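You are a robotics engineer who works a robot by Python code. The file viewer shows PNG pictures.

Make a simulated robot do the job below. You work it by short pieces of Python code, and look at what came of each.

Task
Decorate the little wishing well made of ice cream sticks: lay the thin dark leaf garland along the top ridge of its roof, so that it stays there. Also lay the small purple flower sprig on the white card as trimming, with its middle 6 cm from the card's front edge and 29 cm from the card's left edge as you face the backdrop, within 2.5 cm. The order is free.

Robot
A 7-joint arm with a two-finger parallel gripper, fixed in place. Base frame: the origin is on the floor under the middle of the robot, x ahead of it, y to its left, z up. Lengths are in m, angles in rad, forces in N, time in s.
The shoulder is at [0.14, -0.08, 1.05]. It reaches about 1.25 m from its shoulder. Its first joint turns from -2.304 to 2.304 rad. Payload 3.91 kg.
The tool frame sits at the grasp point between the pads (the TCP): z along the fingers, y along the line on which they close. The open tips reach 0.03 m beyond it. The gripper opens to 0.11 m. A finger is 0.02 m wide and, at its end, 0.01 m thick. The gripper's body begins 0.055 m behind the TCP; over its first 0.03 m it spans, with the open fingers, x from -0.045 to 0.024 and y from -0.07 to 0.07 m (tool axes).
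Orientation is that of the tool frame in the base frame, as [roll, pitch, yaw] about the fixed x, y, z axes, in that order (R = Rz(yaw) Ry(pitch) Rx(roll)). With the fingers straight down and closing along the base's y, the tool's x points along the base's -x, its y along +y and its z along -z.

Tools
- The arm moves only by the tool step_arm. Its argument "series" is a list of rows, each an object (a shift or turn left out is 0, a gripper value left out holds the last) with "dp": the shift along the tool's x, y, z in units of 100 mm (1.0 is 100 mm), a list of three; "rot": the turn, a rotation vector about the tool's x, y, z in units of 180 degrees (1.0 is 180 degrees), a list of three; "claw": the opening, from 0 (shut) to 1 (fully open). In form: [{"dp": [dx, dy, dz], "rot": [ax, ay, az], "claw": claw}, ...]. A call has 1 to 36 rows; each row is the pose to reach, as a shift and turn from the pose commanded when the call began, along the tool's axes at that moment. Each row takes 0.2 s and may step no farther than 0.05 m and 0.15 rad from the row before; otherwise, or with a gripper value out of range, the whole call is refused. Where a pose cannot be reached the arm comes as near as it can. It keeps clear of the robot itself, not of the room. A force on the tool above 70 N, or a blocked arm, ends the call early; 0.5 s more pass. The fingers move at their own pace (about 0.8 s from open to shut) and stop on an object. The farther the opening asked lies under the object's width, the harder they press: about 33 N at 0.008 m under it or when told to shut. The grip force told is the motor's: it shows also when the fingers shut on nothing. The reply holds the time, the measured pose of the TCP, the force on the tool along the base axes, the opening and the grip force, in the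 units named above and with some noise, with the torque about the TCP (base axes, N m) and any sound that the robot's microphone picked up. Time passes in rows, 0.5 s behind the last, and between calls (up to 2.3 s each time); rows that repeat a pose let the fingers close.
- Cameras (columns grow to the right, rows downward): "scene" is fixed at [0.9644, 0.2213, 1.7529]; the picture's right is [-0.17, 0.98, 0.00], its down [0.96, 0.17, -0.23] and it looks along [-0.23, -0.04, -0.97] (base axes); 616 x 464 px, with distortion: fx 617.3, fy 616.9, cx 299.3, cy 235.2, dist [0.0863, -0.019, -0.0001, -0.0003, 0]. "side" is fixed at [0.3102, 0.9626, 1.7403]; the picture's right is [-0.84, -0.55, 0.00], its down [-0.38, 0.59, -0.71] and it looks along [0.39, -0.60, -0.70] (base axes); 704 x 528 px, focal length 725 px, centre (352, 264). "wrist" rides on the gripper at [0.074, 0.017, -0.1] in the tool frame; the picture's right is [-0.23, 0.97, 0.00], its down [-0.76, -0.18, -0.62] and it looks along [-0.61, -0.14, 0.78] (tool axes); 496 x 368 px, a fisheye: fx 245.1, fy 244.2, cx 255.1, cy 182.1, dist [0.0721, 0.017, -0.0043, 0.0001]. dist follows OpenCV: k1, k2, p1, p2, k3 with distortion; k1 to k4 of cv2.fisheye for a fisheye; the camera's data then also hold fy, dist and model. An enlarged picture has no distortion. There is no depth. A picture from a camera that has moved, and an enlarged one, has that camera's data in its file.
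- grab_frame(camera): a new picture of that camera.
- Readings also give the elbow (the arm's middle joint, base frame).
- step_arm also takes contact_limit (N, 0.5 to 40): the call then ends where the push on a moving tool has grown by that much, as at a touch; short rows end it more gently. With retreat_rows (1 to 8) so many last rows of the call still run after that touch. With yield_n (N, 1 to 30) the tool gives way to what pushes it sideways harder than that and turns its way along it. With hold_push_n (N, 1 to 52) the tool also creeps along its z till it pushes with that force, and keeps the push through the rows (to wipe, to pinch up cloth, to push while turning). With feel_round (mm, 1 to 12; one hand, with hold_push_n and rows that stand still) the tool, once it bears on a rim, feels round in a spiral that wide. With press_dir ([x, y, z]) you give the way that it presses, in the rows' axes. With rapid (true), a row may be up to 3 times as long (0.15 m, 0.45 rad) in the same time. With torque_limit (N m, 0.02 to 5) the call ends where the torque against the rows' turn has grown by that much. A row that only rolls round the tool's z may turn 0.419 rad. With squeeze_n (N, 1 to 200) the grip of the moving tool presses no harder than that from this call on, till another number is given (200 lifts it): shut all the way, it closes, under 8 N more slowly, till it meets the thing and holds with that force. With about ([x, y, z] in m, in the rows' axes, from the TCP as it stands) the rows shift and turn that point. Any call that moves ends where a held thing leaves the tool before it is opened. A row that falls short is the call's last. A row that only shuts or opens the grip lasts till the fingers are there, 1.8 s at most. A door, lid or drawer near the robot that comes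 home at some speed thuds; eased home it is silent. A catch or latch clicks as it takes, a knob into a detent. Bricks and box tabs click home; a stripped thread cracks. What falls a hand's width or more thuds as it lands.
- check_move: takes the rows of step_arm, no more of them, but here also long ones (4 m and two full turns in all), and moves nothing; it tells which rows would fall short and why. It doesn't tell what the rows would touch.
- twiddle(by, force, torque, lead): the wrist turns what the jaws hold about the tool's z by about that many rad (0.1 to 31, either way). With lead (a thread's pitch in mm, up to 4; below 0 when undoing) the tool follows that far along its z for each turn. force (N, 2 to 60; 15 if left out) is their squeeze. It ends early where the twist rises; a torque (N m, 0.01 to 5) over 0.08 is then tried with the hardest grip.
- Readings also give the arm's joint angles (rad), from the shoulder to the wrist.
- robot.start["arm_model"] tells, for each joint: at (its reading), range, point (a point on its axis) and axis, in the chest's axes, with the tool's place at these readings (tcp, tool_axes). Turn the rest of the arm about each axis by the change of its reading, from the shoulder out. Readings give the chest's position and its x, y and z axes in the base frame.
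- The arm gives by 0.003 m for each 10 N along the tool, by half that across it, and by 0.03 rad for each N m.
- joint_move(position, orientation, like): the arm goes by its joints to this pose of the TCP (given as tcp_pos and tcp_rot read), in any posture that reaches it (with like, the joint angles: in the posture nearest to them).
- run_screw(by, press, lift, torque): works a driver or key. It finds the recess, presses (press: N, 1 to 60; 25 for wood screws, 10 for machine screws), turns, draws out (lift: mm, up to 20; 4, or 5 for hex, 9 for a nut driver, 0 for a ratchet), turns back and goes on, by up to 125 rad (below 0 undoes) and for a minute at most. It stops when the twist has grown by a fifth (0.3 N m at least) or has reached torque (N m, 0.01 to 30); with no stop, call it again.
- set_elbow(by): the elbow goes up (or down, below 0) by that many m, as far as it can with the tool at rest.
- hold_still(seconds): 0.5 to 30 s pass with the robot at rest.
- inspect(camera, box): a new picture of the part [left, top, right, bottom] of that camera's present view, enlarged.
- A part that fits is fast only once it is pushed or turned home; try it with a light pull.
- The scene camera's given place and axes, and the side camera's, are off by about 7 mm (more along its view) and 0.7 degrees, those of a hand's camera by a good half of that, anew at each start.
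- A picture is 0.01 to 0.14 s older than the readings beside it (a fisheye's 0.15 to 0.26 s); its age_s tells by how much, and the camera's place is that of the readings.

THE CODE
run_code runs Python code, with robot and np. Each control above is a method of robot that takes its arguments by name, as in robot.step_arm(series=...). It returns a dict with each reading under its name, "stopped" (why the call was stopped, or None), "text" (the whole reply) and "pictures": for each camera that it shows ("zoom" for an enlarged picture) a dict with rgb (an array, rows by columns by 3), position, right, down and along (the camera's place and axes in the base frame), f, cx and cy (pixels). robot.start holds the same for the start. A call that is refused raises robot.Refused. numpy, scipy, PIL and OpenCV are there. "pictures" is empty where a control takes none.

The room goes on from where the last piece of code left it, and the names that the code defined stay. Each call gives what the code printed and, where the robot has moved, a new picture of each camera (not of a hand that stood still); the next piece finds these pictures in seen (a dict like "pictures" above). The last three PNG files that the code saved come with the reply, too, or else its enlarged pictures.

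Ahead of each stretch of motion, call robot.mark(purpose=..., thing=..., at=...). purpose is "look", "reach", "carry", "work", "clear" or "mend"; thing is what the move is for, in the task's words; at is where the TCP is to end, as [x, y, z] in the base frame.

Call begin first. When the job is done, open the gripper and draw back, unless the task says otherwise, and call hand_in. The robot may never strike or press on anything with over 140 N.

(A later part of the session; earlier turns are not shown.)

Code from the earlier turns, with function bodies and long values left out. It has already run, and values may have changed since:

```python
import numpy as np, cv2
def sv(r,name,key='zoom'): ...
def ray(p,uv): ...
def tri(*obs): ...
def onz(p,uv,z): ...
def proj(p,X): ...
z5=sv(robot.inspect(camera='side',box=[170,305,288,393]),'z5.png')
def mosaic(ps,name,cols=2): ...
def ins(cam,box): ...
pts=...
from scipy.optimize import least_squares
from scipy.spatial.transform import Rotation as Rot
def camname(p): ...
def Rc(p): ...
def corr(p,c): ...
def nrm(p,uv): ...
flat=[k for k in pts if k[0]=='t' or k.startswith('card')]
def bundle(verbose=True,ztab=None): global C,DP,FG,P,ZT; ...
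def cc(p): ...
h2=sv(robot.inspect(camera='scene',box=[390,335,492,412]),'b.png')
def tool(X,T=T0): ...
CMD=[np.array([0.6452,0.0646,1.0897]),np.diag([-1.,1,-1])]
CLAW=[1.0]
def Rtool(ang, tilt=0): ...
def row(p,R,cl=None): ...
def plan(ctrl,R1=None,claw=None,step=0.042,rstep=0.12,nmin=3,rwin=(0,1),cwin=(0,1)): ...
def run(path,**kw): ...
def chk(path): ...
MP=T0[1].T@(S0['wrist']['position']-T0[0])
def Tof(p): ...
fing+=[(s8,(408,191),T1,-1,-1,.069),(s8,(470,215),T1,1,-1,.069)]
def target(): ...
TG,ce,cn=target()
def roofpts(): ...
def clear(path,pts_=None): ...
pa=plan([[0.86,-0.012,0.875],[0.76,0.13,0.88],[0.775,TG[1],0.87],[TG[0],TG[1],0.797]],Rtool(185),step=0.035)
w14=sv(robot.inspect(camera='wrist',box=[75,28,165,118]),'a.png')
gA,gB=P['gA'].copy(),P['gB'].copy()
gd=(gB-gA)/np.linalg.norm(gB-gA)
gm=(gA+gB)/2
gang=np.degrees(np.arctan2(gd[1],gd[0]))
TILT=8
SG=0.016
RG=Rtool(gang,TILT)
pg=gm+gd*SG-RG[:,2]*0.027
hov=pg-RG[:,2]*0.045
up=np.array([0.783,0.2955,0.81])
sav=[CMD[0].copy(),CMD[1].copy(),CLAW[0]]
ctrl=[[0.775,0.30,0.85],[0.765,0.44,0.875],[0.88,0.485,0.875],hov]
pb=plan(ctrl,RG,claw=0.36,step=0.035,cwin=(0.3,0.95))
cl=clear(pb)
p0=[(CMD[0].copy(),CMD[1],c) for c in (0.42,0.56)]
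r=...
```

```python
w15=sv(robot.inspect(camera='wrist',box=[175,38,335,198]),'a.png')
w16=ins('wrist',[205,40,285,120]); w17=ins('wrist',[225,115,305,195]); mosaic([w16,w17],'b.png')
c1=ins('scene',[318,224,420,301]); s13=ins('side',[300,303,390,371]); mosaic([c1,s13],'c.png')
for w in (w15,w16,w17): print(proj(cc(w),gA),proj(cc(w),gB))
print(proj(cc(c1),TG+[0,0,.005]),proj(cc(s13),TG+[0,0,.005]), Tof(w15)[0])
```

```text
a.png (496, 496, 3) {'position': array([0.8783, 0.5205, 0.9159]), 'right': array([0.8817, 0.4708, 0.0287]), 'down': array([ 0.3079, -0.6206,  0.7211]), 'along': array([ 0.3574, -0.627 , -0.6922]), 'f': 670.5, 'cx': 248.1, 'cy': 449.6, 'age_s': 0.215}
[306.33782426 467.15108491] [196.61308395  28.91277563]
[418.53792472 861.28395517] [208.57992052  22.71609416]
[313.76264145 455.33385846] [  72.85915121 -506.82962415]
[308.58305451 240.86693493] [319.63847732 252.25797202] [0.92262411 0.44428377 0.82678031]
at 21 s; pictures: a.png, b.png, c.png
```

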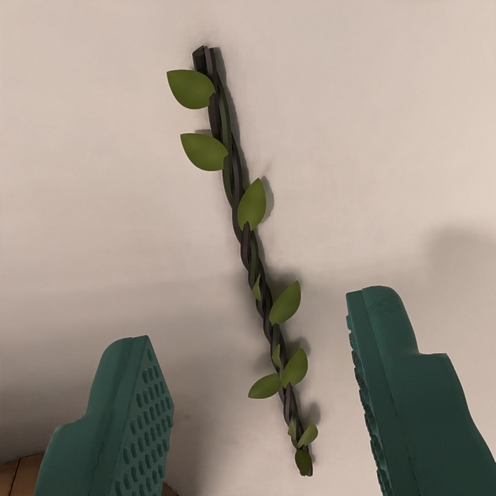

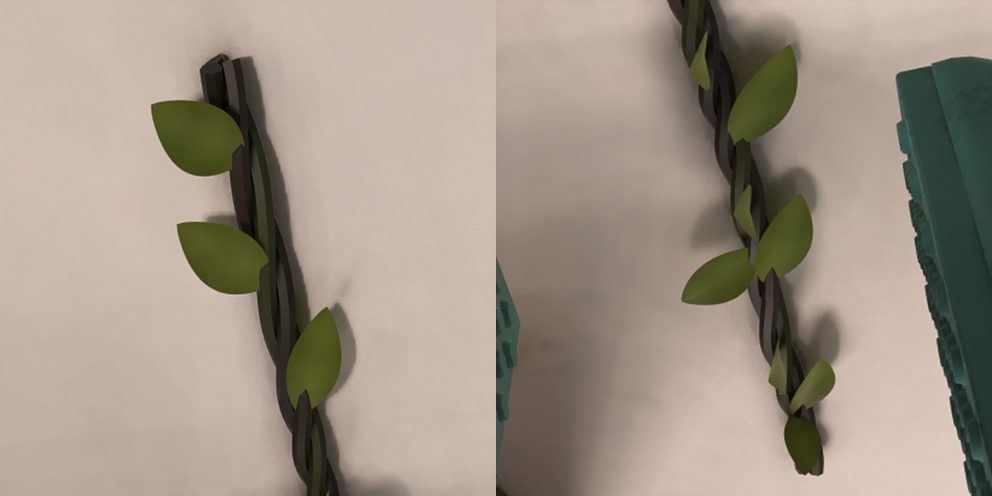

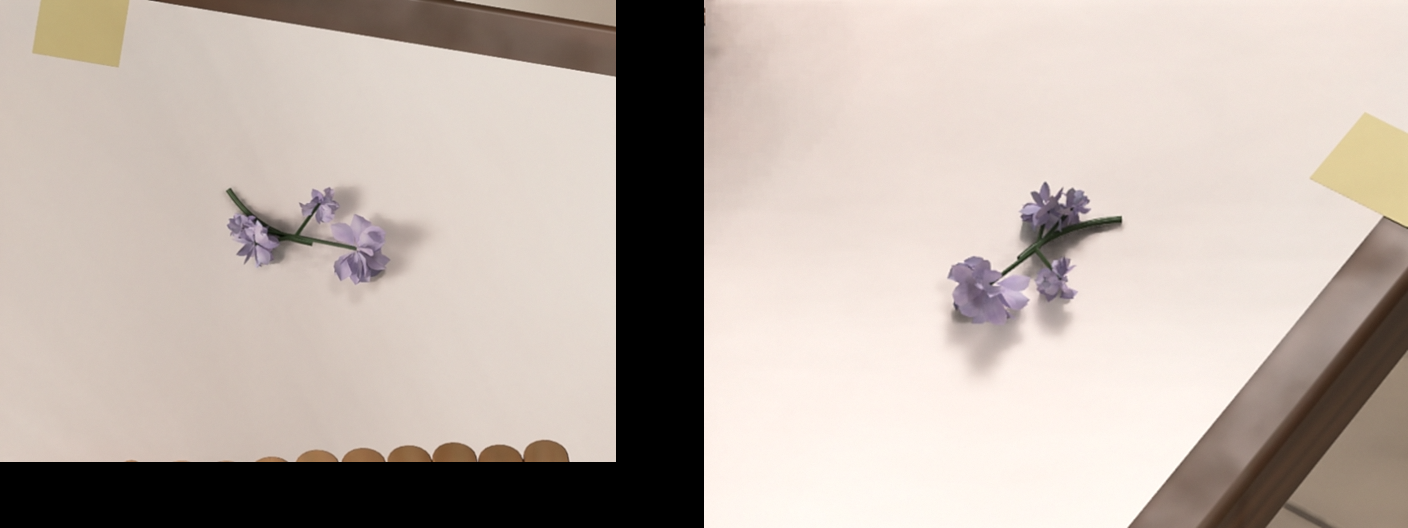

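```python
pts['L1']=[(h2,(505,70)),(z5,(357,433)),(w16,(151,104))]
pts['L2']=[(h2,(458,94)),(z5,(362,397)),(w16,(177,224))]
pts['L3']=[(h2,(439,176)),(z5,(308,366)),(w16,(328,306))]
pts['L4']=[(h2,(347,254)),(z5,(294,283)),(w17,(296,44))]
pts['L5']=[(h2,(268,295)),(z5,(301,220)),(w17,(307,194))]
pts['L6']=[(z5,(369,172)),(w17,(185,301))]
pts['gA']=[(h2,(68,386)),(z5,(328,73)),(w17,(313,468))]
pts['gB']=[(h2,(520,96)),(z5,(330,448)),(w16,(221,62))]
def bundle(verbose=True,ztab=None):
    global C,P,ZT,FG,DP
    keys=list(pts); cams=['scene','side','wrist']; poses=[]
    def pid(p):
        if camname(p)!='wrist': return -1
        k=tuple(np.round(p['position'],4))
        if k not in poses: poses.append(k)
        return poses.index(k)
    obs=[(i,cams.index(camname(p)),np.array(p['position']),Rc(p),nrm(p,uv),p['f'],pid(p),k) for i,k in enumerate(keys) for p,uv in pts[k]]
    fo=[(cams.index(camname(p)),np.array(p['position']),Rc(p),nrm(p,uv),T,sx,sy,w) for p,uv,T,sx,sy,w in fing]
    def tp(T): return int(np.argmin([np.linalg.norm(np.array(k)-T[0]-T[1]@MP) for k in poses]))
    n=len(keys)
    x0=np.r_[np.concatenate([C[k] for k in cams]),0.752,0.01,0.028,np.concatenate([tri(*[(cc(p),uv) for p,uv in pts[k]])[0] for k in keys]),np.zeros(6*len(poses))]
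    def res(x,show=False):
        c=x[:18].reshape(3,6); zt,hw,tz=x[18:21]; X=x[21:21+3*n].reshape(-1,3); dp=x[21+3*n:].reshape(-1,6); out=[]
        Rr=[Rot.from_rotvec(ci[3:]).as_matrix() for ci in c]; Rp=[Rot.from_rotvec(d[3:]).as_matrix() for d in dp]
        for i,ci,o,R,d,f,pi,k in obs:
            oo=o+R@c[ci,:3]; RR=R@Rr[ci]
            if pi>=0: oo=oo+dp[pi,:3]; RR=Rp[pi]@RR
            v=RR.T@(X[i]-oo); L=np.linalg.norm(v); e=(v/L-d)*L
            out+=list(e/(0.0003 if (k in flat or k[0]=='L') else 0.0006))
            if show and np.linalg.norm(e)>0.0006: print(' res',k,cams[ci],pi,(e*1000).round(1))
        for ci,o,R,d,T,sx,sy,w in fo:
            Xf=T[0]+T[1]@[sx*hw,sy*(w/2+0.0007),tz]
            if ci<2: Xf=Xf+dp[tp(T),:3]
            v=(R@Rr[ci]).T@(Xf-o-R@c[ci,:3]); L=np.linalg.norm(v); e=(v/L-d)*L; out+=list(e/0.0005)
            if show and np.linalg.norm(e)>0.0006: print(' fing',cams[ci],(e*1000).round(1))
        for i,k in enumerate(keys):
            if k in flat: out.append((X[i,2]-zt)/0.0003)
        for ci,s in enumerate((1,1,.55)):
            out+=list(c[ci,:3]/(s*np.array([.005,.005,.009])))+list(c[ci,3:]/(s*0.009))
        for d in dp: out+=list(d[:3]/0.0009)+list(d[3:]/0.001)
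        out+=[(hw-0.01)/0.001,(tz-0.029)/0.002,(zt+tz-0.7806)/0.0007]
        return np.array(out)
    s=least_squares(res,x0,x_scale=0.01,loss='soft_l1',f_scale=2)
    x=s.x; C=dict(zip(cams,x[:18].reshape(3,6))); ZT=x[18]; FG=x[19:21]; P=dict(zip(keys,x[21:21+3*n].reshape(-1,3))); DP=dict(zip(poses,x[21+3*n:].reshape(-1,6)))
    sd=np.sqrt(np.diag(np.linalg.inv(s.jac.T@s.jac)))
    if verbose:
        res(x,True); print('cost',s.cost,'ZT',ZT,sd[18],'finger',FG)
        for k in C: print(k,(C[k][:3]*1000).round(1),np.degrees(C[k][3:]).round(2))
        for k in DP: print(np.array(k),(DP[k]*1000).round(1))
        for i,k in enumerate(keys):
            if k[0]!='t': print(k,P[k].round(4),(sd[21+3*i:24+3*i]*1000).round(1))
bundle()
def cc(p):
    q=corr(p,C[camname(p)]); k=tuple(np.round(p['position'],4))
    if k in DP:
        q['position']=q['position']+DP[k][:3]; Rp=Rot.from_rotvec(DP[k][3:]).as_matrix()
        for a in ('right','down','along'): q[a]=Rp@q[a]
    return q
```

```text
cost 24.471266429151047 ZT 0.7525904995555647 0.0018122054934417854 finger [0.00960218 0.02767196]
scene [-6.5  8.1  8.7] [-1.05 -0.12  0.47]
side [-1.8 -3.5  3.3] [-0.24 -0.43 -0.15]
wrist [-0.2 -0.3  0.6] [-0.34 -0.18 -0.14]
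[0.5721 0.0811 1.1898] [ 0.3  0.3 -0.1 -0.3 -0.3 -0. ]
[0.7092 0.305  0.8835] [ 0.9 -0.2 -0.2  0.  -0.1  0.1]
[0.8783 0.5205 0.9159] [-1.3  0.6  0.1  0.1  0.2  0.2]
[ 0.8254 -0.0034  0.9349] [-0.3 -0.5  0.9  0.1 -0.3 -0.3]
cardL [0.7258 0.584  0.7526] [1.  0.9 1.8]
cardR [ 0.7258 -0.1343  0.7526] [0.8 0.9 1.8]
gA [0.9848 0.3724 0.7549] [1.  0.8 2. ]
gB [0.8929 0.4785 0.7556] [1.  0.8 2.1]
ridgeR [0.9377 0.2491 0.9249] [0.8 0.8 2.1]
ridgeL [0.9118 0.3596 0.9239] [0.9 0.8 2. ]
sprigEnd [ 0.8899 -0.0417  0.7534] [0.8 0.9 2. ]
sprigFork [ 0.9014 -0.0228  0.7563] [0.8 0.8 2. ]
eaveFR [0.8738 0.2318 0.8888] [0.8 0.8 2. ]
eaveFL [0.8475 0.3447 0.8875] [0.8 0.7 1.9]
eaveBL [0.9749 0.3743 0.886 ] [0.9 0.8 2.1]
eaveBR [1.0019 0.2617 0.8868] [0.9 0.8 2.1]
stemG [0.8378 0.1229 0.7627] [0.7 0.7 2. ]
stemB [0.8369 0.1342 0.7542] [0.7 0.7 2. ]
L1 [0.8874 0.4726 0.7603] [0.9 0.8 1.9]
L2 [0.8953 0.4616 0.7587] [0.9 0.7 1.9]
L3 [0.9168 0.46   0.7556] [0.9 0.8 1.9]
L4 [0.9404 0.4391 0.7546] [0.9 0.7 1.9]
L5 [0.954  0.4202 0.755 ] [0.9 0.7 1.9]
L6 [0.9468 0.3978 0.7587] [1.2 1.3 2.5]
at 21 s; pictures: none, as the robot has not moved
```

```python
gA,gB=P['gA'].copy(),P['gB'].copy(); gA[2]=gB[2]=ZT+.0028
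gd=(gB-gA)/np.linalg.norm(gB-gA); gm=(gA+gB)/2; gang=np.degrees(np.arctan2(gd[1],gd[0])); print(gm,gang)
TILT=5; SG=0.017
RG=Rtool(gang,TILT); pg=gm+gd*SG-RG[:,2]*0.027; pg[2]=0.7819
pc=plan([pg],RG,step=0.005); cl=clear(pc); print(cl); assert min(cl.values())>0.018
robot.mark(purpose='reach',thing='thin dark leaf garland',at=pg.tolist())
r=run(pc,contact_limit=2.5)
w18=sv(robot.inspect(camera='wrist',box=[165,45,355,235]),'a.png')
s14=sv(robot.inspect(camera='side',box=[170,305,288,393]),'b.png')
print(Tof(w18)[0])
```

```text
[0.93888875 0.42541365 0.7553905 ] 130.8987077226078
{'body': 0.0281, 'front': 0.0298, 'ring': 0.0238, 'cam': 0.1046, 'wrist': 0.0228, 'fingers': 0.0707}
clock: 23.8
tcp_pos: [0.9262, 0.4394, 0.7831]
tcp_rot: [3.141, 0.088, 2.288]
force: [0.4, -0.5, -0.1]
wrist_torque: [-0.01, -0.03, 0.0]
grip_width: 0.0409
gripper_force: 0.0
joint angles: [-0.742, 1.148, -0.29, 1.059, 0.218, 0.951, 1.349]
elbow: [0.5261, 0.2582, 1.2313]
joints allow a turn about the tool's z of: [1.92, -4.887]
chest position: [0.1405, -0.0008, 1.0496]
chest axes: [[1.0, -0.0002, -0.0001], [0.0002, 1.0, 0.0], [0.0001, 0.0, 1.0]]
cmd [0.9262 0.44   0.7819]
a.png (496, 496, 3) {'position': array([0.885 , 0.5119, 0.8763]), 'right': array([0.8826, 0.4697, 0.0209]), 'down': array([ 0.3288, -0.6486,  0.6864]), 'along': array([ 0.3359, -0.5989, -0.7269]), 'f': 562.7, 'cx': 234.0, 'cy': 363.8, 'age_s': 0.212}
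b.png (528, 704, 3) {'position': array([0.3102, 0.9626, 1.7403]), 'right': array([-0.8357, -0.5492,  0.    ]), 'down': array([-0.3848,  0.5856, -0.7134]), 'along': array([ 0.3918, -0.5962, -0.7007]), 'f': 4327.4, 'cx': 1085.8, 'cy': -243.1, 'age_s': 0.128}
[0.92656962 0.43929313 0.78294011]
at 24 s; pictures: scene, wrist, side, a.png, b.png
```

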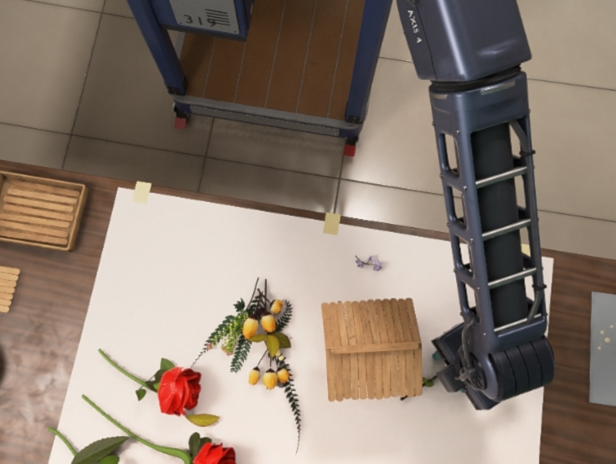

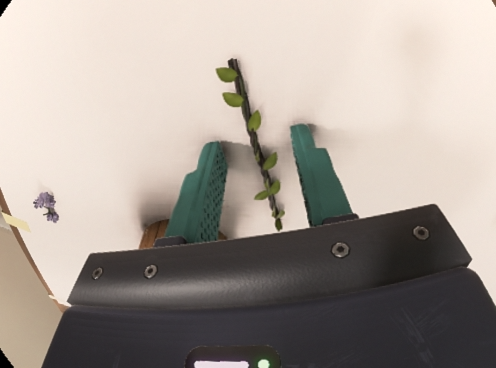

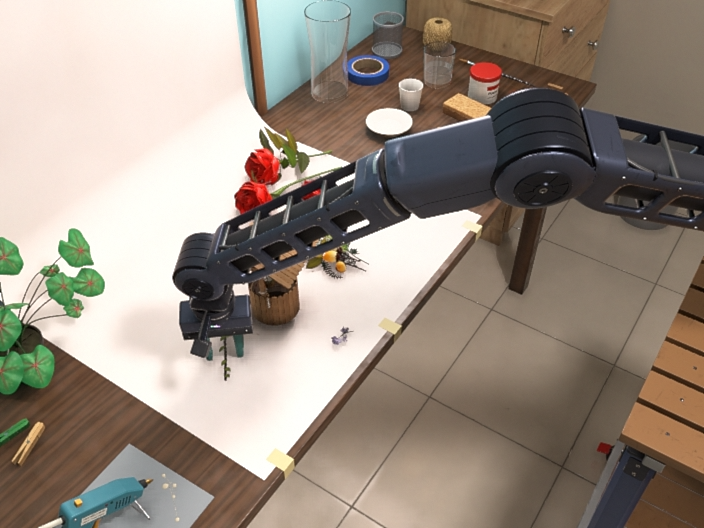

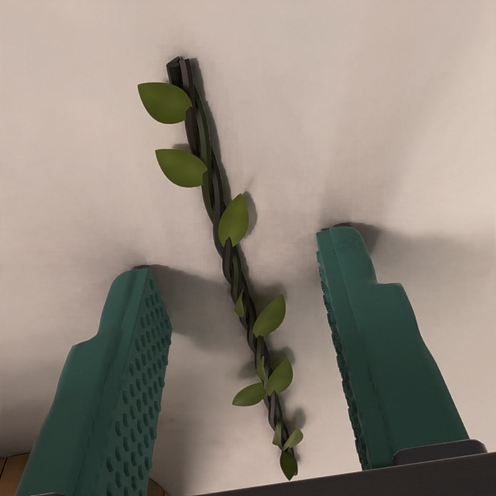

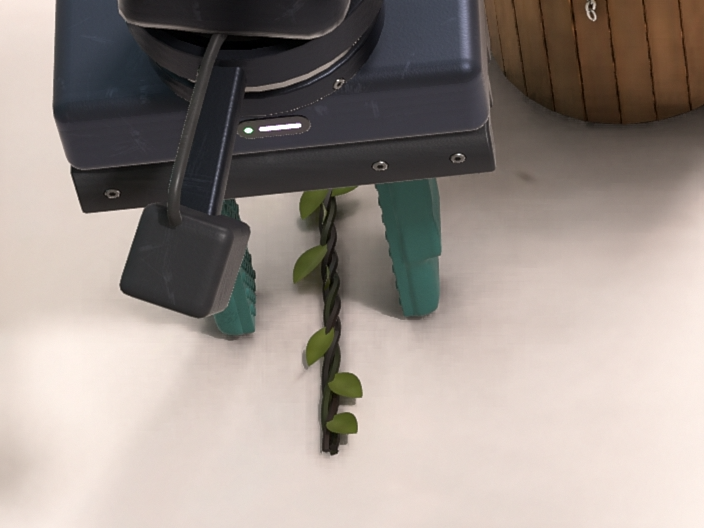

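```python
for k,uv in {'L1':(138,84.5),'L2':(155,150.5),'L3':(245.5,193),'L4':(283.5,294),'L5':(288.5,358),'L6':(232,403),'gB':(179,64),'gA':(290,475)}.items(): pts[k].append((w18,uv))
T2=Tof(w18)
fing+=[(w18,(150,266),T2,1,-1,.0409),(w18,(172,327),T2,-1,-1,.0409),(w18,(316,233),T2,1,1,.0409),(s14,(403,320),T2,1,-1,.0409),(s14,(256,334),T2,1,1,.0409)]
bundle()
def Tc(p):
    T=Tof(p); k=tuple(np.round(p['position'],4))
    if k not in DP: return T
    R=Rot.from_rotvec(DP[k][3:]).as_matrix()@T[1]; return (np.array(p['position'])+DP[k][:3]-R@MP,R)
T2=Tc(w18); print(T2[0])
for k in ('gA','gB','L3','L4'): print(k,tool(P[k],T2).round(4))
for sx in (1,-1): print('tip corner height',(T2[0]+T2[1]@[sx*FG[0],0,FG[1]])[2]-ZT)
```

```text
res gA wrist 3 [ 0.3 -0.7  0.1]
 fing side [ 0.4 -0.5  0.1]
cost 32.067277194620814 ZT 0.7526776064184978 0.0018036541764238192 finger [0.00964215 0.02763032]
scene [-6.4  7.7  8.7] [-1.08 -0.13  0.46]
side [-1.5 -3.4  3.6] [-0.22 -0.44 -0.15]
wrist [-0.3 -0.3  0.6] [-0.36 -0.17 -0.15]
[0.5721 0.0811 1.1898] [ 0.3  0.3 -0.1 -0.3 -0.2 -0.1]
[0.7092 0.305  0.8835] [ 0.9 -0.2 -0.1 -0.  -0.1  0.1]
[0.8783 0.5205 0.9159] [-1.3  0.5  0.   0.1  0.2  0.3]
[0.885  0.5119 0.8763] [-0.   0.1 -0.1 -0.4 -0.1 -0.1]
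[ 0.8254 -0.0034  0.9349] [-0.3 -0.5  1.   0.1 -0.2 -0.3]
cardL [0.7259 0.5838 0.7527] [0.8 0.8 1.8]
cardR [ 0.7259 -0.1344  0.7527] [0.8 0.9 1.8]
gA [0.9847 0.3722 0.7556] [0.8 0.7 2. ]
gB [0.893  0.4783 0.7558] [0.7 0.7 2. ]
ridgeR [0.9377 0.249  0.9251] [0.8 0.8 2. ]
ridgeL [0.9118 0.3595 0.924 ] [0.8 0.7 2. ]
sprigEnd [ 0.8901 -0.0417  0.7536] [0.8 0.8 2. ]
sprigFork [ 0.9015 -0.0229  0.7565] [0.8 0.8 2. ]
eaveFR [0.8738 0.2317 0.8889] [0.7 0.7 2. ]
eaveFL [0.8475 0.3446 0.8876] [0.7 0.6 1.9]
eaveBL [0.9749 0.3742 0.8861] [0.8 0.7 2.1]
eaveBR [1.0019 0.2617 0.8869] [0.8 0.8 2.1]
stemG [0.8379 0.1228 0.7628] [0.7 0.7 2. ]
stemB [0.8369 0.1341 0.7543] [0.7 0.7 2. ]
L1 [0.8873 0.4725 0.7605] [0.7 0.6 1.9]
L2 [0.8953 0.4615 0.759 ] [0.7 0.6 1.9]
L3 [0.917  0.46   0.7557] [0.7 0.6 1.9]
L4 [0.9405 0.4391 0.7547] [0.7 0.6 1.9]
L5 [0.954  0.4201 0.755 ] [0.7 0.6 1.9]
L6 [0.9476 0.3968 0.7571] [0.9 1.1 2.3]
[0.92655075 0.43938968 0.78284902]
gA [-0.0861 -0.0005  0.0349]
gB [0.0535 0.0002 0.0224]
L3 [0.0241 0.0063 0.0252]
L4 [-0.0069  0.0103  0.0289]
tip corner height 0.0018047312520703684
tip corner height 0.0034886435917758085
at 24 s; pictures: none, as the robot has not moved
```

```python
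g=CMD[0]+[0,0,-0.0013]; R=CMD[1]
robot.mark(purpose='reach',thing='thin dark leaf garland',at=g.tolist())
r=run([(g,R,0.2),(g,R,0.0),(g,R,0.0),(g,R,0.0)],squeeze_n=10)
w19=sv(robot.inspect(camera='wrist',box=[165,45,355,235]),'a.png')
s15=sv(robot.inspect(camera='side',box=[170,305,288,393]),'b.png')
print(Tof(w19)[0])
```

```text
clock: 27.1
tcp_pos: [0.9261, 0.441, 0.7811]
tcp_rot: [-3.141, 0.084, 2.281]
force: [-1.0, -0.4, 0.1]
mean force: [0.23, -0.66, 0.93]
wrist_torque: [-0.01, 0.04, 0.03]
grip_width: 0.0072
gripper_force: 25.5
joint angles: [-0.742, 1.152, -0.288, 1.056, 0.22, 0.955, 1.354]
elbow: [0.5279, 0.256, 1.234]
joints allow a turn about the tool's z of: [1.92, -4.887]
chest position: [0.1405, -0.0008, 1.0496]
chest axes: [[1.0, -0.0002, -0.0001], [0.0002, 1.0, 0.0], [0.0001, 0.0, 1.0]]
cmd [0.9262 0.44   0.7806]
a.png (496, 496, 3) {'position': array([0.8866, 0.5123, 0.8761]), 'right': array([0.8869, 0.4616, 0.0188]), 'down': array([ 0.3248, -0.6521,  0.685 ]), 'along': array([ 0.3284, -0.6014, -0.7283]), 'f': 562.7, 'cx': 234.0, 'cy': 363.8, 'age_s': 0.227}
b.png (528, 704, 3) {'position': array([0.3102, 0.9626, 1.7403]), 'right': array([-0.8357, -0.5492,  0.    ]), 'down': array([-0.3848,  0.5856, -0.7134]), 'along': array([ 0.3918, -0.5962, -0.7007]), 'f': 4327.4, 'cx': 1085.8, 'cy': -243.1, 'age_s': 0.11}
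[0.92724506 0.43938888 0.78257029]
at 27 s; pictures: scene, wrist, side, a.png, b.png
```

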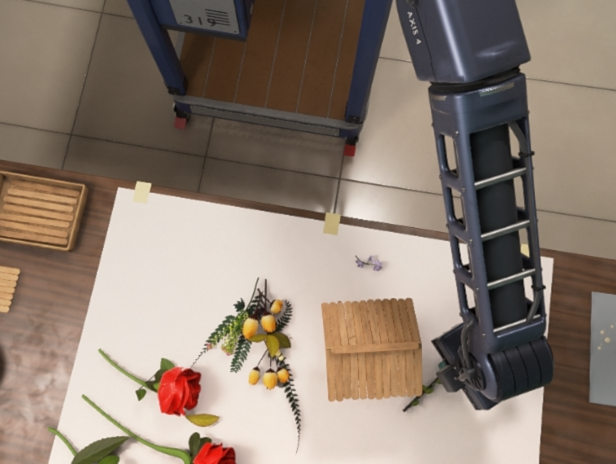

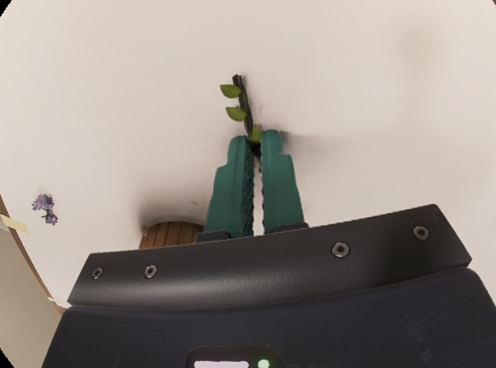

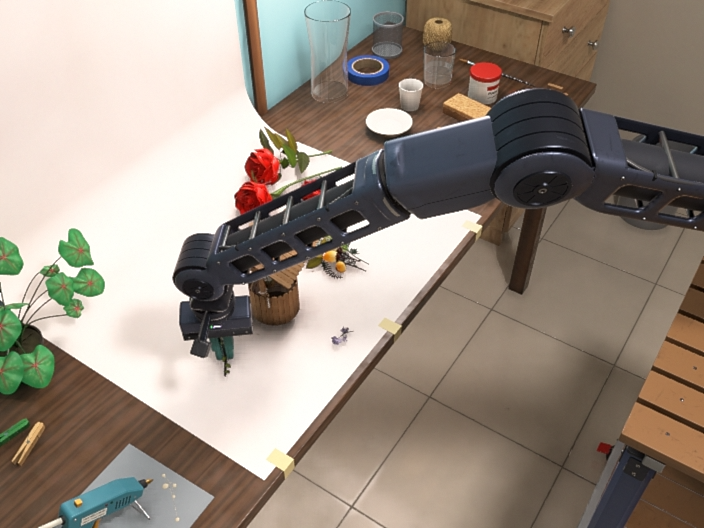

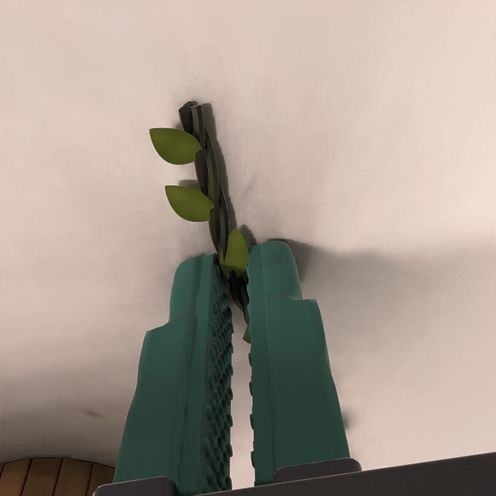

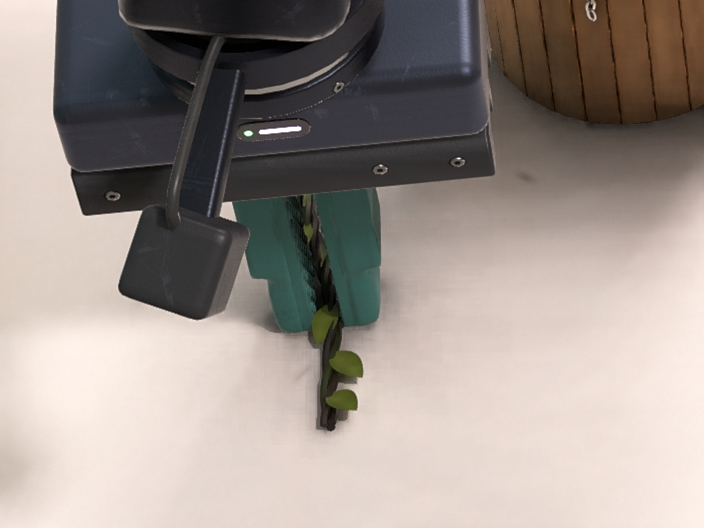

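```python
c2=sv(robot.inspect(camera='scene',box=[380,350,482,427]),'a.png')
w20=sv(robot.inspect(camera='wrist',box=[215,100,295,180]),'b.png')
s16=sv(robot.inspect(camera='side',box=[195,330,259,378]),'c.png')
print(proj(cc(c2),P['gA']),proj(cc(c2),gm),proj(cc(c2),P['gB']))
```

```text
a.png (462, 616, 3) {'position': array([0.9644, 0.2213, 1.7529]), 'right': array([-0.1748,  0.9846,  0.    ]), 'down': array([ 0.9573,  0.1699, -0.2339]), 'along': array([-0.2303, -0.0409, -0.9723]), 'f': 3731.5, 'cx': -480.7, 'cy': -687.7, 'age_s': 0.116}
b.png (496, 496, 3) {'position': array([0.8866, 0.5123, 0.8761]), 'right': array([0.8869, 0.4616, 0.0188]), 'down': array([ 0.3248, -0.6521,  0.685 ]), 'along': array([ 0.3284, -0.6014, -0.7283]), 'f': 1457.2, 'cx': 248.5, 'cy': 508.0, 'age_s': 0.227}
c.png (528, 704, 3) {'position': array([0.3102, 0.9626, 1.7403]), 'right': array([-0.8357, -0.5492,  0.    ]), 'down': array([-0.3848,  0.5856, -0.7134]), 'along': array([ 0.3918, -0.5962, -0.7007]), 'f': 7978.7, 'cx': 1727.0, 'cy': -726.0, 'age_s': 0.11}
[128.11239054 295.15435915] [356.16915493 149.89272919] [580.09378155   6.23984037]
at 27 s; pictures: a.png, b.png, c.png
```

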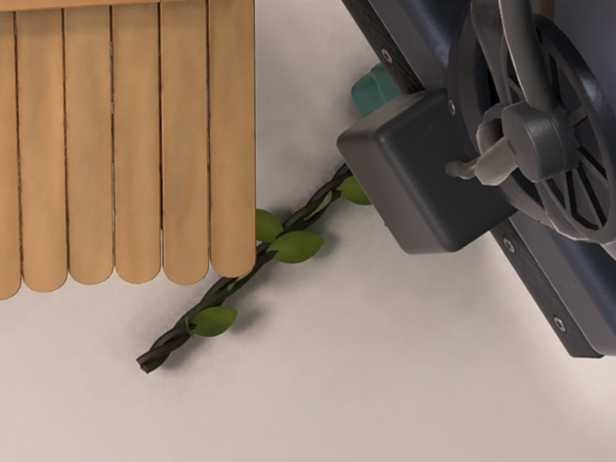

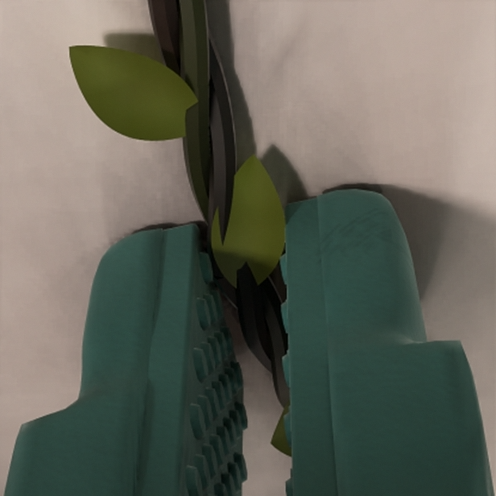

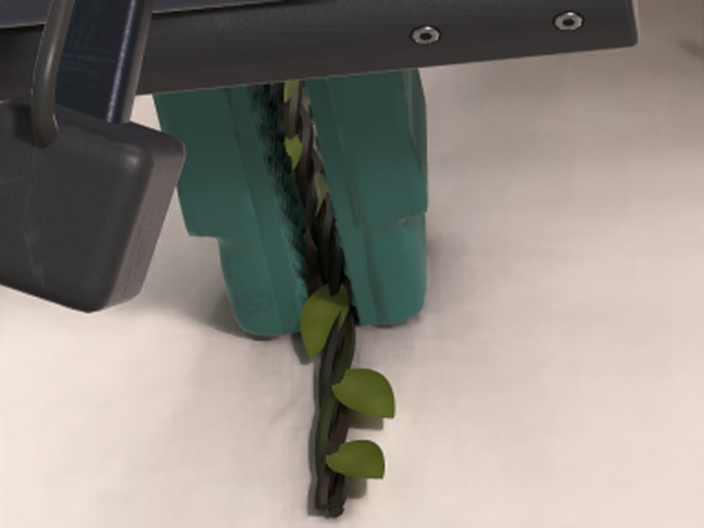

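```python
rm=(P['ridgeL']+P['ridgeR'])/2
robot.mark(purpose='carry',thing='thin dark leaf garland',at=(rm+[0,0,0.029]).tolist())
pc=plan([CMD[0]+[0,0,0.015],CMD[0]+gd*0.008+[0,0,0.035]],step=0.007); print(clear(pc))
r=run(pc)
w21=sv(robot.inspect(camera='wrist',box=[165,45,355,235]),'a.png')
s17=sv(robot.inspect(camera='side',box=[165,295,283,383]),'b.png')
c3=sv(robot.inspect(camera='scene',box=[380,350,482,427]),'c.png')
```

```text
{'body': 0.0263, 'front': 0.0283, 'ring': 0.0238, 'cam': 0.1046, 'wrist': 0.0237, 'fingers': 0.074}
clock: 28.9
tcp_pos: [0.9203, 0.4471, 0.8158]
tcp_rot: [-3.141, 0.085, 2.279]
force: [-0.3, 0.6, -0.7]
wrist_torque: [0.0, 0.0, 0.0]
grip_width: 0.0072
gripper_force: 26.0
joint angles: [-0.754, 1.11, -0.295, 1.068, 0.215, 0.984, 1.363]
elbow: [0.5171, 0.254, 1.2505]
joints allow a turn about the tool's z of: [1.92, -4.887]
chest position: [0.1405, -0.0008, 1.0496]
chest axes: [[1.0, -0.0002, -0.0001], [0.0002, 1.0, 0.0], [0.0001, 0.0, 1.0]]
cmd [0.921  0.4461 0.8156]
a.png (496, 496, 3) {'position': array([0.882, 0.518, 0.91 ]), 'right': array([0.8858, 0.4636, 0.0187]), 'down': array([ 0.326 , -0.6506,  0.686 ]), 'along': array([ 0.3301, -0.6015, -0.7275]), 'f': 562.7, 'cx': 234.0, 'cy': 363.8, 'age_s': 0.236}
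b.png (528, 704, 3) {'position': array([0.3102, 0.9626, 1.7403]), 'right': array([-0.8357, -0.5492,  0.    ]), 'down': array([-0.3848,  0.5856, -0.7134]), 'along': array([ 0.3918, -0.5962, -0.7007]), 'f': 4327.4, 'cx': 1115.7, 'cy': -183.5, 'age_s': 0.119}
c.png (462, 616, 3) {'position': array([0.9644, 0.2213, 1.7529]), 'right': array([-0.1748,  0.9846,  0.    ]), 'down': array([ 0.9573,  0.1699, -0.2339]), 'along': array([-0.2303, -0.0409, -0.9723]), 'f': 3731.5, 'cx': -480.7, 'cy': -687.7, 'age_s': 0.125}
at 29 s; pictures: scene, wrist, side, a.png, b.png, c.png
```

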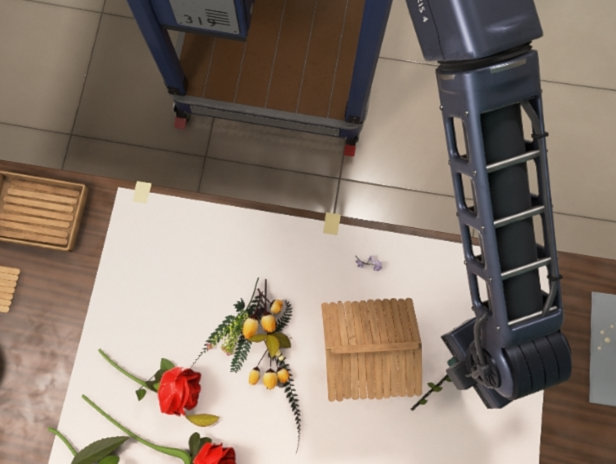

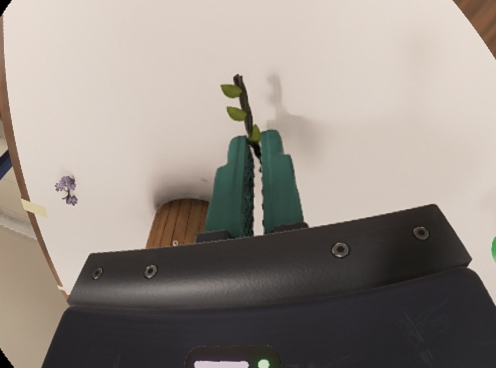

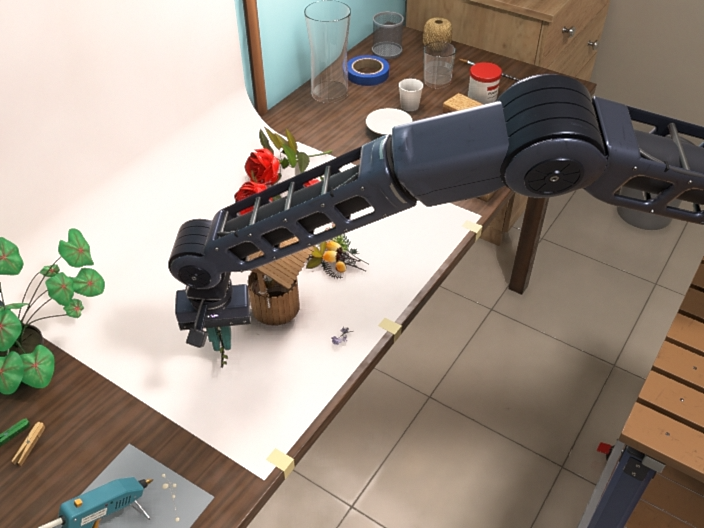

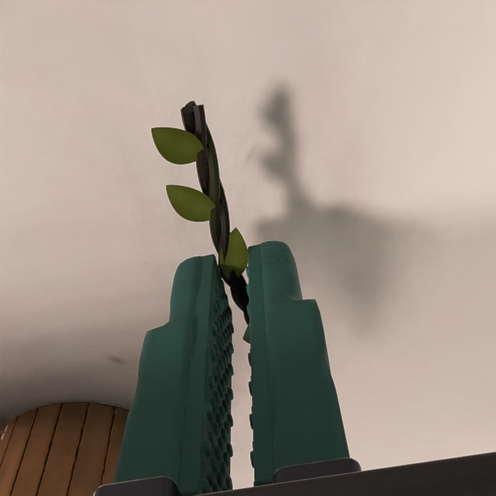

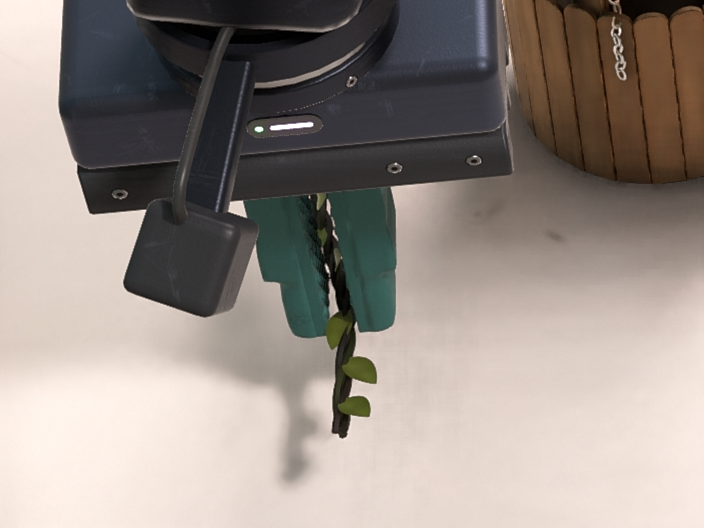

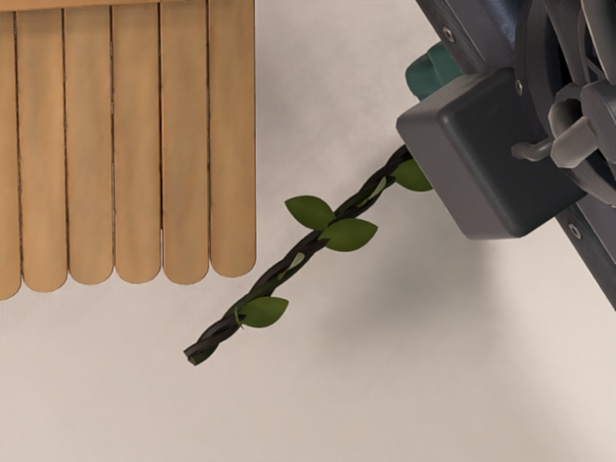

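```python
T3=(np.array([0.9266,0.4398,0.7815]),Tof(w19)[1]); T4=(np.array([0.9214,0.4459,0.8163]),Tof(w21)[1])
print(Tof(w21)[0])
for nm,a,b in [('A',(144,366),(190,357)),('L7tip',(238,311),(289,299)),('L7base',(188,324),(238,313)),('L5tip',(325,238),(378,227)),('L5base',(268,249),(320,237)),('stem',(345,172),(405,154))]:
    X=onz(cc(c2),a,ZT+0.003); Xt=tool(X,T3); X2=T4[0]+T4[1]@Xt
    print(nm,Xt.round(4),proj(cc(c3),X2).round(1),b)
for nm,a,b in [('B',(193,108),(340,434)),('L1',(151,128),(370,416)),('L2',(165,185),(376,383)),('L3',(236,227),(330,350)),('L3base',(233,272),(345,311))]:
    X,e=tri((cc(w21),a),(cc(s17),b)); print(nm,tool(X,Tof(w21)).round(4),X.round(4),e)
for uv in [(193,108),(203,150),(212,190),(220,230),(224,255),(236,285),(244,305)]:
    print(uv,tool(onz(cc(w21),uv,ZT+0.003+0.035),Tof(w21)).round(4))
w22=sv(robot.inspect(camera='wrist',box=[225,115,285,175]),'a.png')
s18=sv(robot.inspect(camera='side',box=[192,322,256,370]),'b.png')
```

```text
[0.92285436 0.4450731  0.81657383]
A [-0.0926  0.0168  0.0338] [194.5 358. ] (190, 357)
L7tip [-0.0648  0.0178  0.0314] [291.6 300.8] (289, 299)
L7base [-0.0774  0.0139  0.0325] [239.9 314.3] (238, 313)
L5tip [-0.0358  0.0142  0.029 ] [381.3 225. ] (378, 227)
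L5base [-0.0498  0.0089  0.0301] [322.3 236.5] (320, 237)
stem [-0.0223  0.0031  0.0278] [401.6 156.6] (405, 154)
B [0.0442 0.0002 0.0268] [0.8958 0.4768 0.7861] [0.0004, 0.0004]
L1 [ 0.0438 -0.0086  0.0202] [0.889  0.4712 0.7927] [0.0001, 0.0001]
L2 [ 0.0307 -0.0099  0.0237] [0.8967 0.4602 0.7903] [0.0003, 0.0003]
L3 [0.0157 0.003  0.0273] [0.9164 0.4571 0.788 ] [0.0004, 0.0004]
L3base [ 0.0032 -0.001   0.0279] [0.9216 0.445  0.7885] [0.0, 0.0]
(193, 108) [0.045  0.0005 0.0221]
(203, 150) [0.0362 0.0002 0.0229]
(212, 190) [ 0.027  -0.0002  0.0237]
(220, 230) [ 0.0167 -0.001   0.0246]
(224, 255) [ 0.0098 -0.0017  0.0251]
(236, 285) [ 0.0004 -0.0009  0.026 ]
(244, 305) [-0.0064 -0.0002  0.0265]
a.png (496, 496, 3) {'position': array([0.882, 0.518, 0.91 ]), 'right': array([0.8858, 0.4636, 0.0187]), 'down': array([ 0.326 , -0.6506,  0.686 ]), 'along': array([ 0.3301, -0.6015, -0.7275]), 'f': 1850.3, 'cx': 248.7, 'cy': 534.9, 'age_s': 0.236}
b.png (528, 704, 3) {'position': array([0.3102, 0.9626, 1.7403]), 'right': array([-0.8357, -0.5492,  0.    ]), 'down': array([-0.3848,  0.5856, -0.7134]), 'along': array([ 0.3918, -0.5962, -0.7007]), 'f': 7978.7, 'cx': 1760.0, 'cy': -638.0, 'age_s': 0.119}
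at 29 s; pictures: a.png, b.png
```

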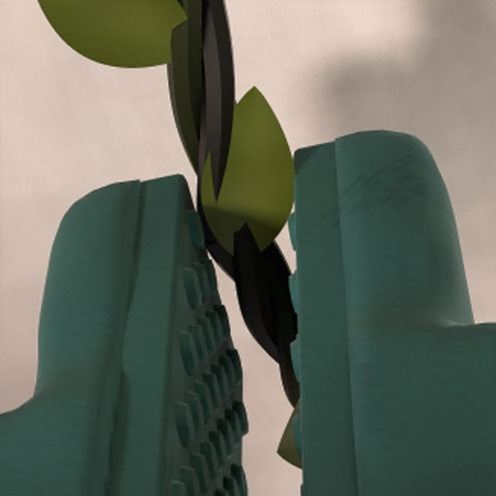

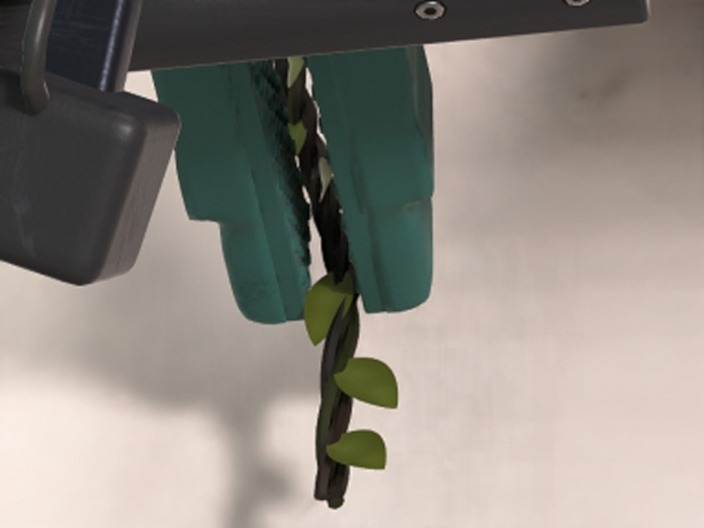

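```python
g=CMD[0].copy(); g[2]=0.7812; R=CMD[1]
robot.mark(purpose='mend',thing='thin dark leaf garland',at=g.tolist())
r=run(plan([g],step=0.005),contact_limit=2.5)
g=CMD[0].copy(); R=CMD[1]
r=run([(g,R,c) for c in (0.11,0.27)])
w23=sv(robot.inspect(camera='wrist',box=[165,45,355,235]),'a.png')
s19=sv(robot.inspect(camera='side',box=[170,305,288,393]),'b.png')
c4=sv(robot.inspect(camera='scene',box=[380,350,482,427]),'c.png')
```

```text
clock: 31.1
tcp_pos: [0.921, 0.4468, 0.7819]
tcp_rot: [-3.141, 0.085, 2.281]
force: [-0.5, -0.2, -1.2]
wrist_torque: [0.02, -0.02, -0.02]
grip_width: 0.0071
gripper_force: 25.9
joint angles: [-0.752, 1.147, -0.288, 1.065, 0.218, 0.949, 1.365]
elbow: [0.5221, 0.26, 1.2337]
joints allow a turn about the tool's z of: [1.92, -4.887]
chest position: [0.1405, -0.0008, 1.0496]
chest axes: [[1.0, -0.0002, -0.0001], [0.0002, 1.0, 0.0], [0.0001, 0.0, 1.0]]
cmd [0.921  0.4461 0.7812]
clock: 32.3
tcp_pos: [0.9197, 0.4462, 0.78]
tcp_rot: [-3.141, 0.085, 2.281]
force: [-0.4, -0.7, 1.3]
mean force: [-0.16, 0.05, 0.19]
wrist_torque: [-0.02, -0.01, 0.01]
grip_width: 0.03
gripper_force: 0.1
joint angles: [-0.752, 1.148, -0.288, 1.065, 0.218, 0.949, 1.365]
elbow: [0.5221, 0.26, 1.2337]
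joints allow a turn about the tool's z of: [1.92, -4.887]
chest position: [0.1405, -0.0008, 1.0496]
chest axes: [[1.0, -0.0002, -0.0001], [0.0002, 1.0, 0.0], [0.0001, 0.0, 1.0]]
cmd [0.921  0.4461 0.7812]
a.png (496, 496, 3) {'position': array([0.8798, 0.5183, 0.8741]), 'right': array([0.8865, 0.4625, 0.0187]), 'down': array([ 0.3255, -0.6516,  0.6851]), 'along': array([ 0.329 , -0.6012, -0.7282]), 'f': 562.7, 'cx': 234.0, 'cy': 363.8, 'age_s': 0.219}
b.png (528, 704, 3) {'position': array([0.3102, 0.9626, 1.7403]), 'right': array([-0.8357, -0.5492,  0.    ]), 'down': array([-0.3848,  0.5856, -0.7134]), 'along': array([ 0.3918, -0.5962, -0.7007]), 'f': 4327.4, 'cx': 1085.8, 'cy': -243.1, 'age_s': 0.102}
c.png (462, 616, 3) {'position': array([0.9644, 0.2213, 1.7529]), 'right': array([-0.1748,  0.9846,  0.    ]), 'down': array([ 0.9573,  0.1699, -0.2339]), 'along': array([-0.2303, -0.0409, -0.9723]), 'f': 3731.5, 'cx': -480.7, 'cy': -687.7, 'age_s': 0.108}
at 32 s; pictures: scene, wrist, side, a.png, b.png, c.png
```

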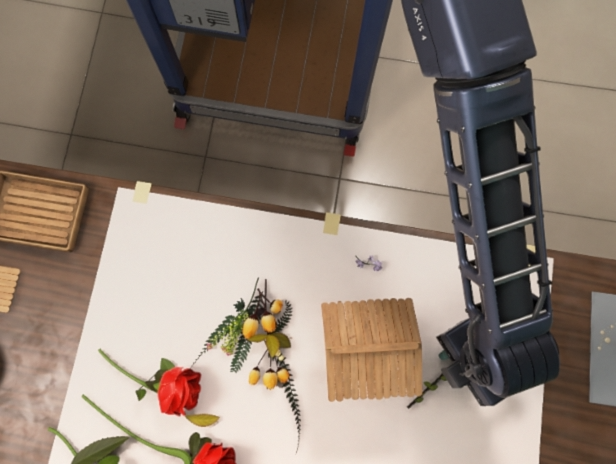

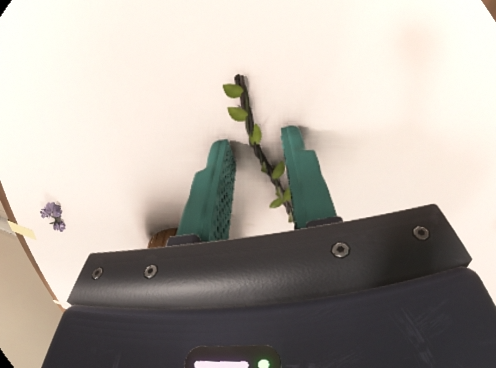

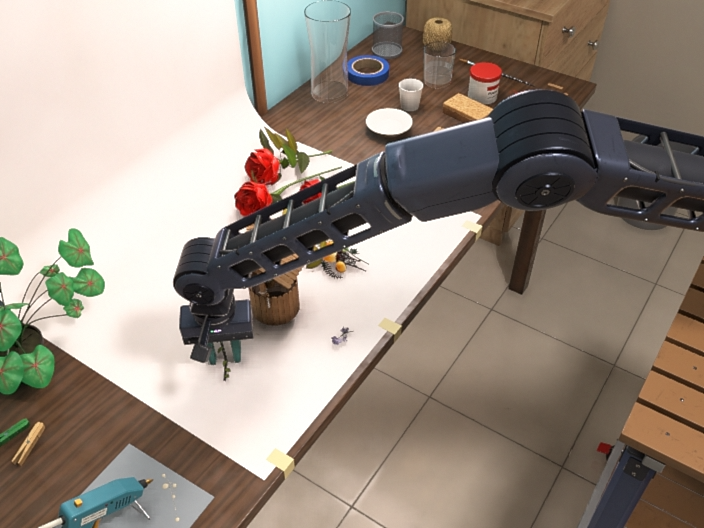

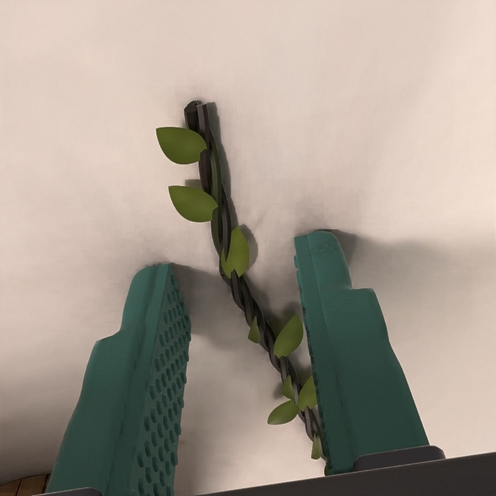

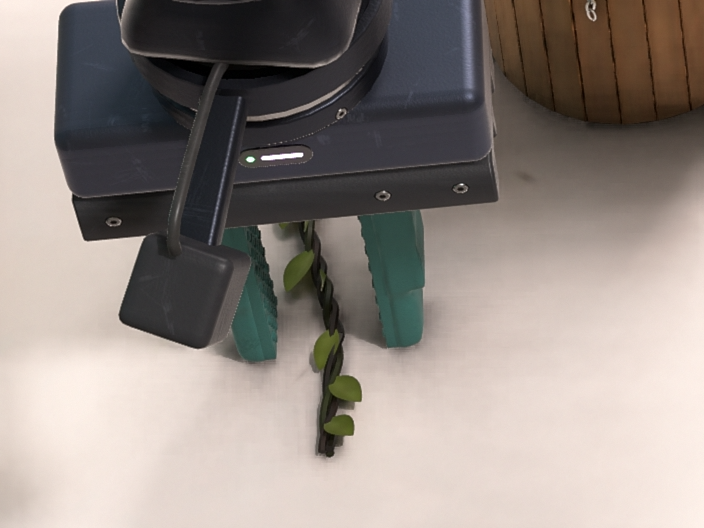

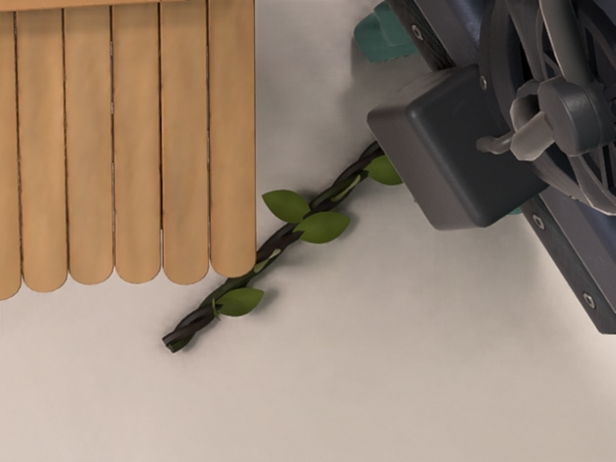

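```python
T5=Tof(w23); print(T5[0])
for nm,a,b in [('B',(198,108),(327,453)),('L1',(156,128),(353,434)),('L2',(168,186),(361,401)),('L3',(238,226),(316,369)),('L3base',(234,272),(333,333)),('L4',(296,315),(286,291))]:
    X,e=tri((cc(w23),a),(cc(s19),b)); print(nm,tool(X,T5).round(4),X.round(4),e)
for uv in [(198,108),(215,190),(224,240),(228,270),(243,300),(262,335),(278,360),(300,400)]:
    print(uv,tool(onz(cc(w23),uv,ZT+0.0028),T5).round(4))
for uv in [(170,344),(215,304),(300,229),(375,151)]:
    print(uv,tool(onz(cc(c4),uv,ZT+0.0028),T5).round(4))
w24=sv(robot.inspect(camera='wrist',box=[220,110,300,190]),'a.png')
```

```text
[0.92051626 0.44541212 0.78058314]
B [0.0444 0.0015 0.0239] [0.8941 0.4784 0.753 ] [0.0002, 0.0002]
L1 [ 0.0447 -0.0066  0.0152] [0.8873 0.4739 0.7616] [0.0, 0.0]
L2 [ 0.0318 -0.0086  0.0191] [0.8944 0.4626 0.7589] [0.0, 0.0]
L3 [0.0188 0.0039 0.0203] [0.9124 0.4609 0.7588] [0.0001, 0.0001]
L3base [ 0.005  -0.0003  0.0243] [0.9184 0.4474 0.756 ] [0.0002, 0.0002]
L4 [-0.0106  0.0128  0.0235] [0.9384 0.4442 0.7581] [0.0, 0.0]
(198, 108) [0.045  0.0016 0.0214]
(215, 190) [0.0271 0.0005 0.0229]
(224, 240) [ 0.0143 -0.0006  0.024 ]
(228, 270) [ 0.0058 -0.0017  0.0247]
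(243, 300) [-0.0042 -0.      0.0256]
(262, 335) [-0.0172  0.0024  0.0267]
(278, 360) [-0.0276  0.0051  0.0275]
(300, 400) [-0.0459  0.0087  0.0291]
(170, 344) [-0.0923  0.0166  0.033 ]
(215, 304) [-0.0771  0.0142  0.0318]
(300, 229) [-0.0482  0.0099  0.0293]
(375, 151) [-0.0209  0.0036  0.027 ]
a.png (496, 496, 3) {'position': array([0.8798, 0.5183, 0.8741]), 'right': array([0.8865, 0.4625, 0.0187]), 'down': array([ 0.3255, -0.6516,  0.6851]), 'along': array([ 0.329 , -0.6012, -0.7282]), 'f': 1470.0, 'cx': 217.1, 'cy': 448.1, 'age_s': 0.219}
at 32 s; pictures: a.png
```

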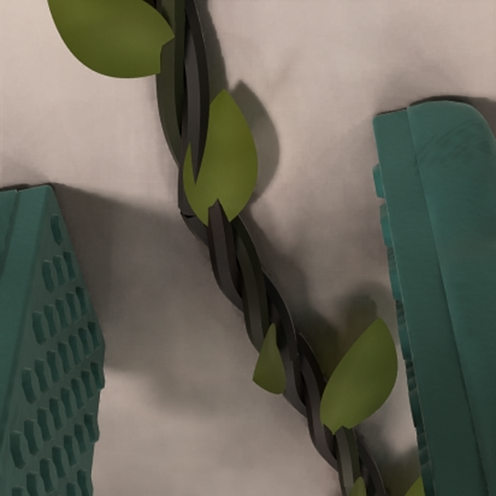

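```python
R=CMD[1]; g=CMD[0]+gd*0.001+R[:,1]*0.0007; g[2]=0.7810
robot.mark(purpose='mend',thing='thin dark leaf garland',at=g.tolist())
r=run([(g,R,0.27),(g,R,0.0),(g,R,0.0)],squeeze_n=6)
w25=sv(robot.inspect(camera='wrist',box=[165,45,355,235]),'a.png')
s20=sv(robot.inspect(camera='side',box=[170,305,288,393]),'b.png')
c5=sv(robot.inspect(camera='scene',box=[380,350,482,427]),'c.png')
```

```text
clock: 34.6
tcp_pos: [0.9198, 0.4487, 0.7808]
tcp_rot: [-3.139, 0.085, 2.281]
force: [0.2, 0.2, 1.3]
mean force: [0.12, 0.5, 0.4]
wrist_torque: [-0.02, 0.02, -0.01]
grip_width: 0.0075
gripper_force: 19.3
joint angles: [-0.752, 1.148, -0.288, 1.061, 0.218, 0.953, 1.365]
elbow: [0.5232, 0.2639, 1.2343]
joints allow a turn about the tool's z of: [1.92, -4.887]
chest position: [0.1405, -0.0008, 1.0496]
chest axes: [[1.0, -0.0002, -0.0001], [0.0002, 1.0, 0.0], [0.0001, 0.0, 1.0]]
cmd [0.9209 0.4473 0.781 ]
a.png (496, 496, 3) {'position': array([0.8809, 0.5199, 0.8754]), 'right': array([0.8865, 0.4624, 0.018 ]), 'down': array([ 0.3263, -0.6521,  0.6844]), 'along': array([ 0.3281, -0.6007, -0.729 ]), 'f': 562.7, 'cx': 234.0, 'cy': 363.8, 'age_s': 0.23}
b.png (528, 704, 3) {'position': array([0.3102, 0.9626, 1.7403]), 'right': array([-0.8357, -0.5492,  0.    ]), 'down': array([-0.3848,  0.5856, -0.7134]), 'along': array([ 0.3918, -0.5962, -0.7007]), 'f': 4327.4, 'cx': 1085.8, 'cy': -243.1, 'age_s': 0.113}
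c.png (462, 616, 3) {'position': array([0.9644, 0.2213, 1.7529]), 'right': array([-0.1748,  0.9846,  0.    ]), 'down': array([ 0.9573,  0.1699, -0.2339]), 'along': array([-0.2303, -0.0409, -0.9723]), 'f': 3731.5, 'cx': -480.7, 'cy': -687.7, 'age_s': 0.119}
at 35 s; pictures: scene, wrist, side, a.png, b.png, c.png
```

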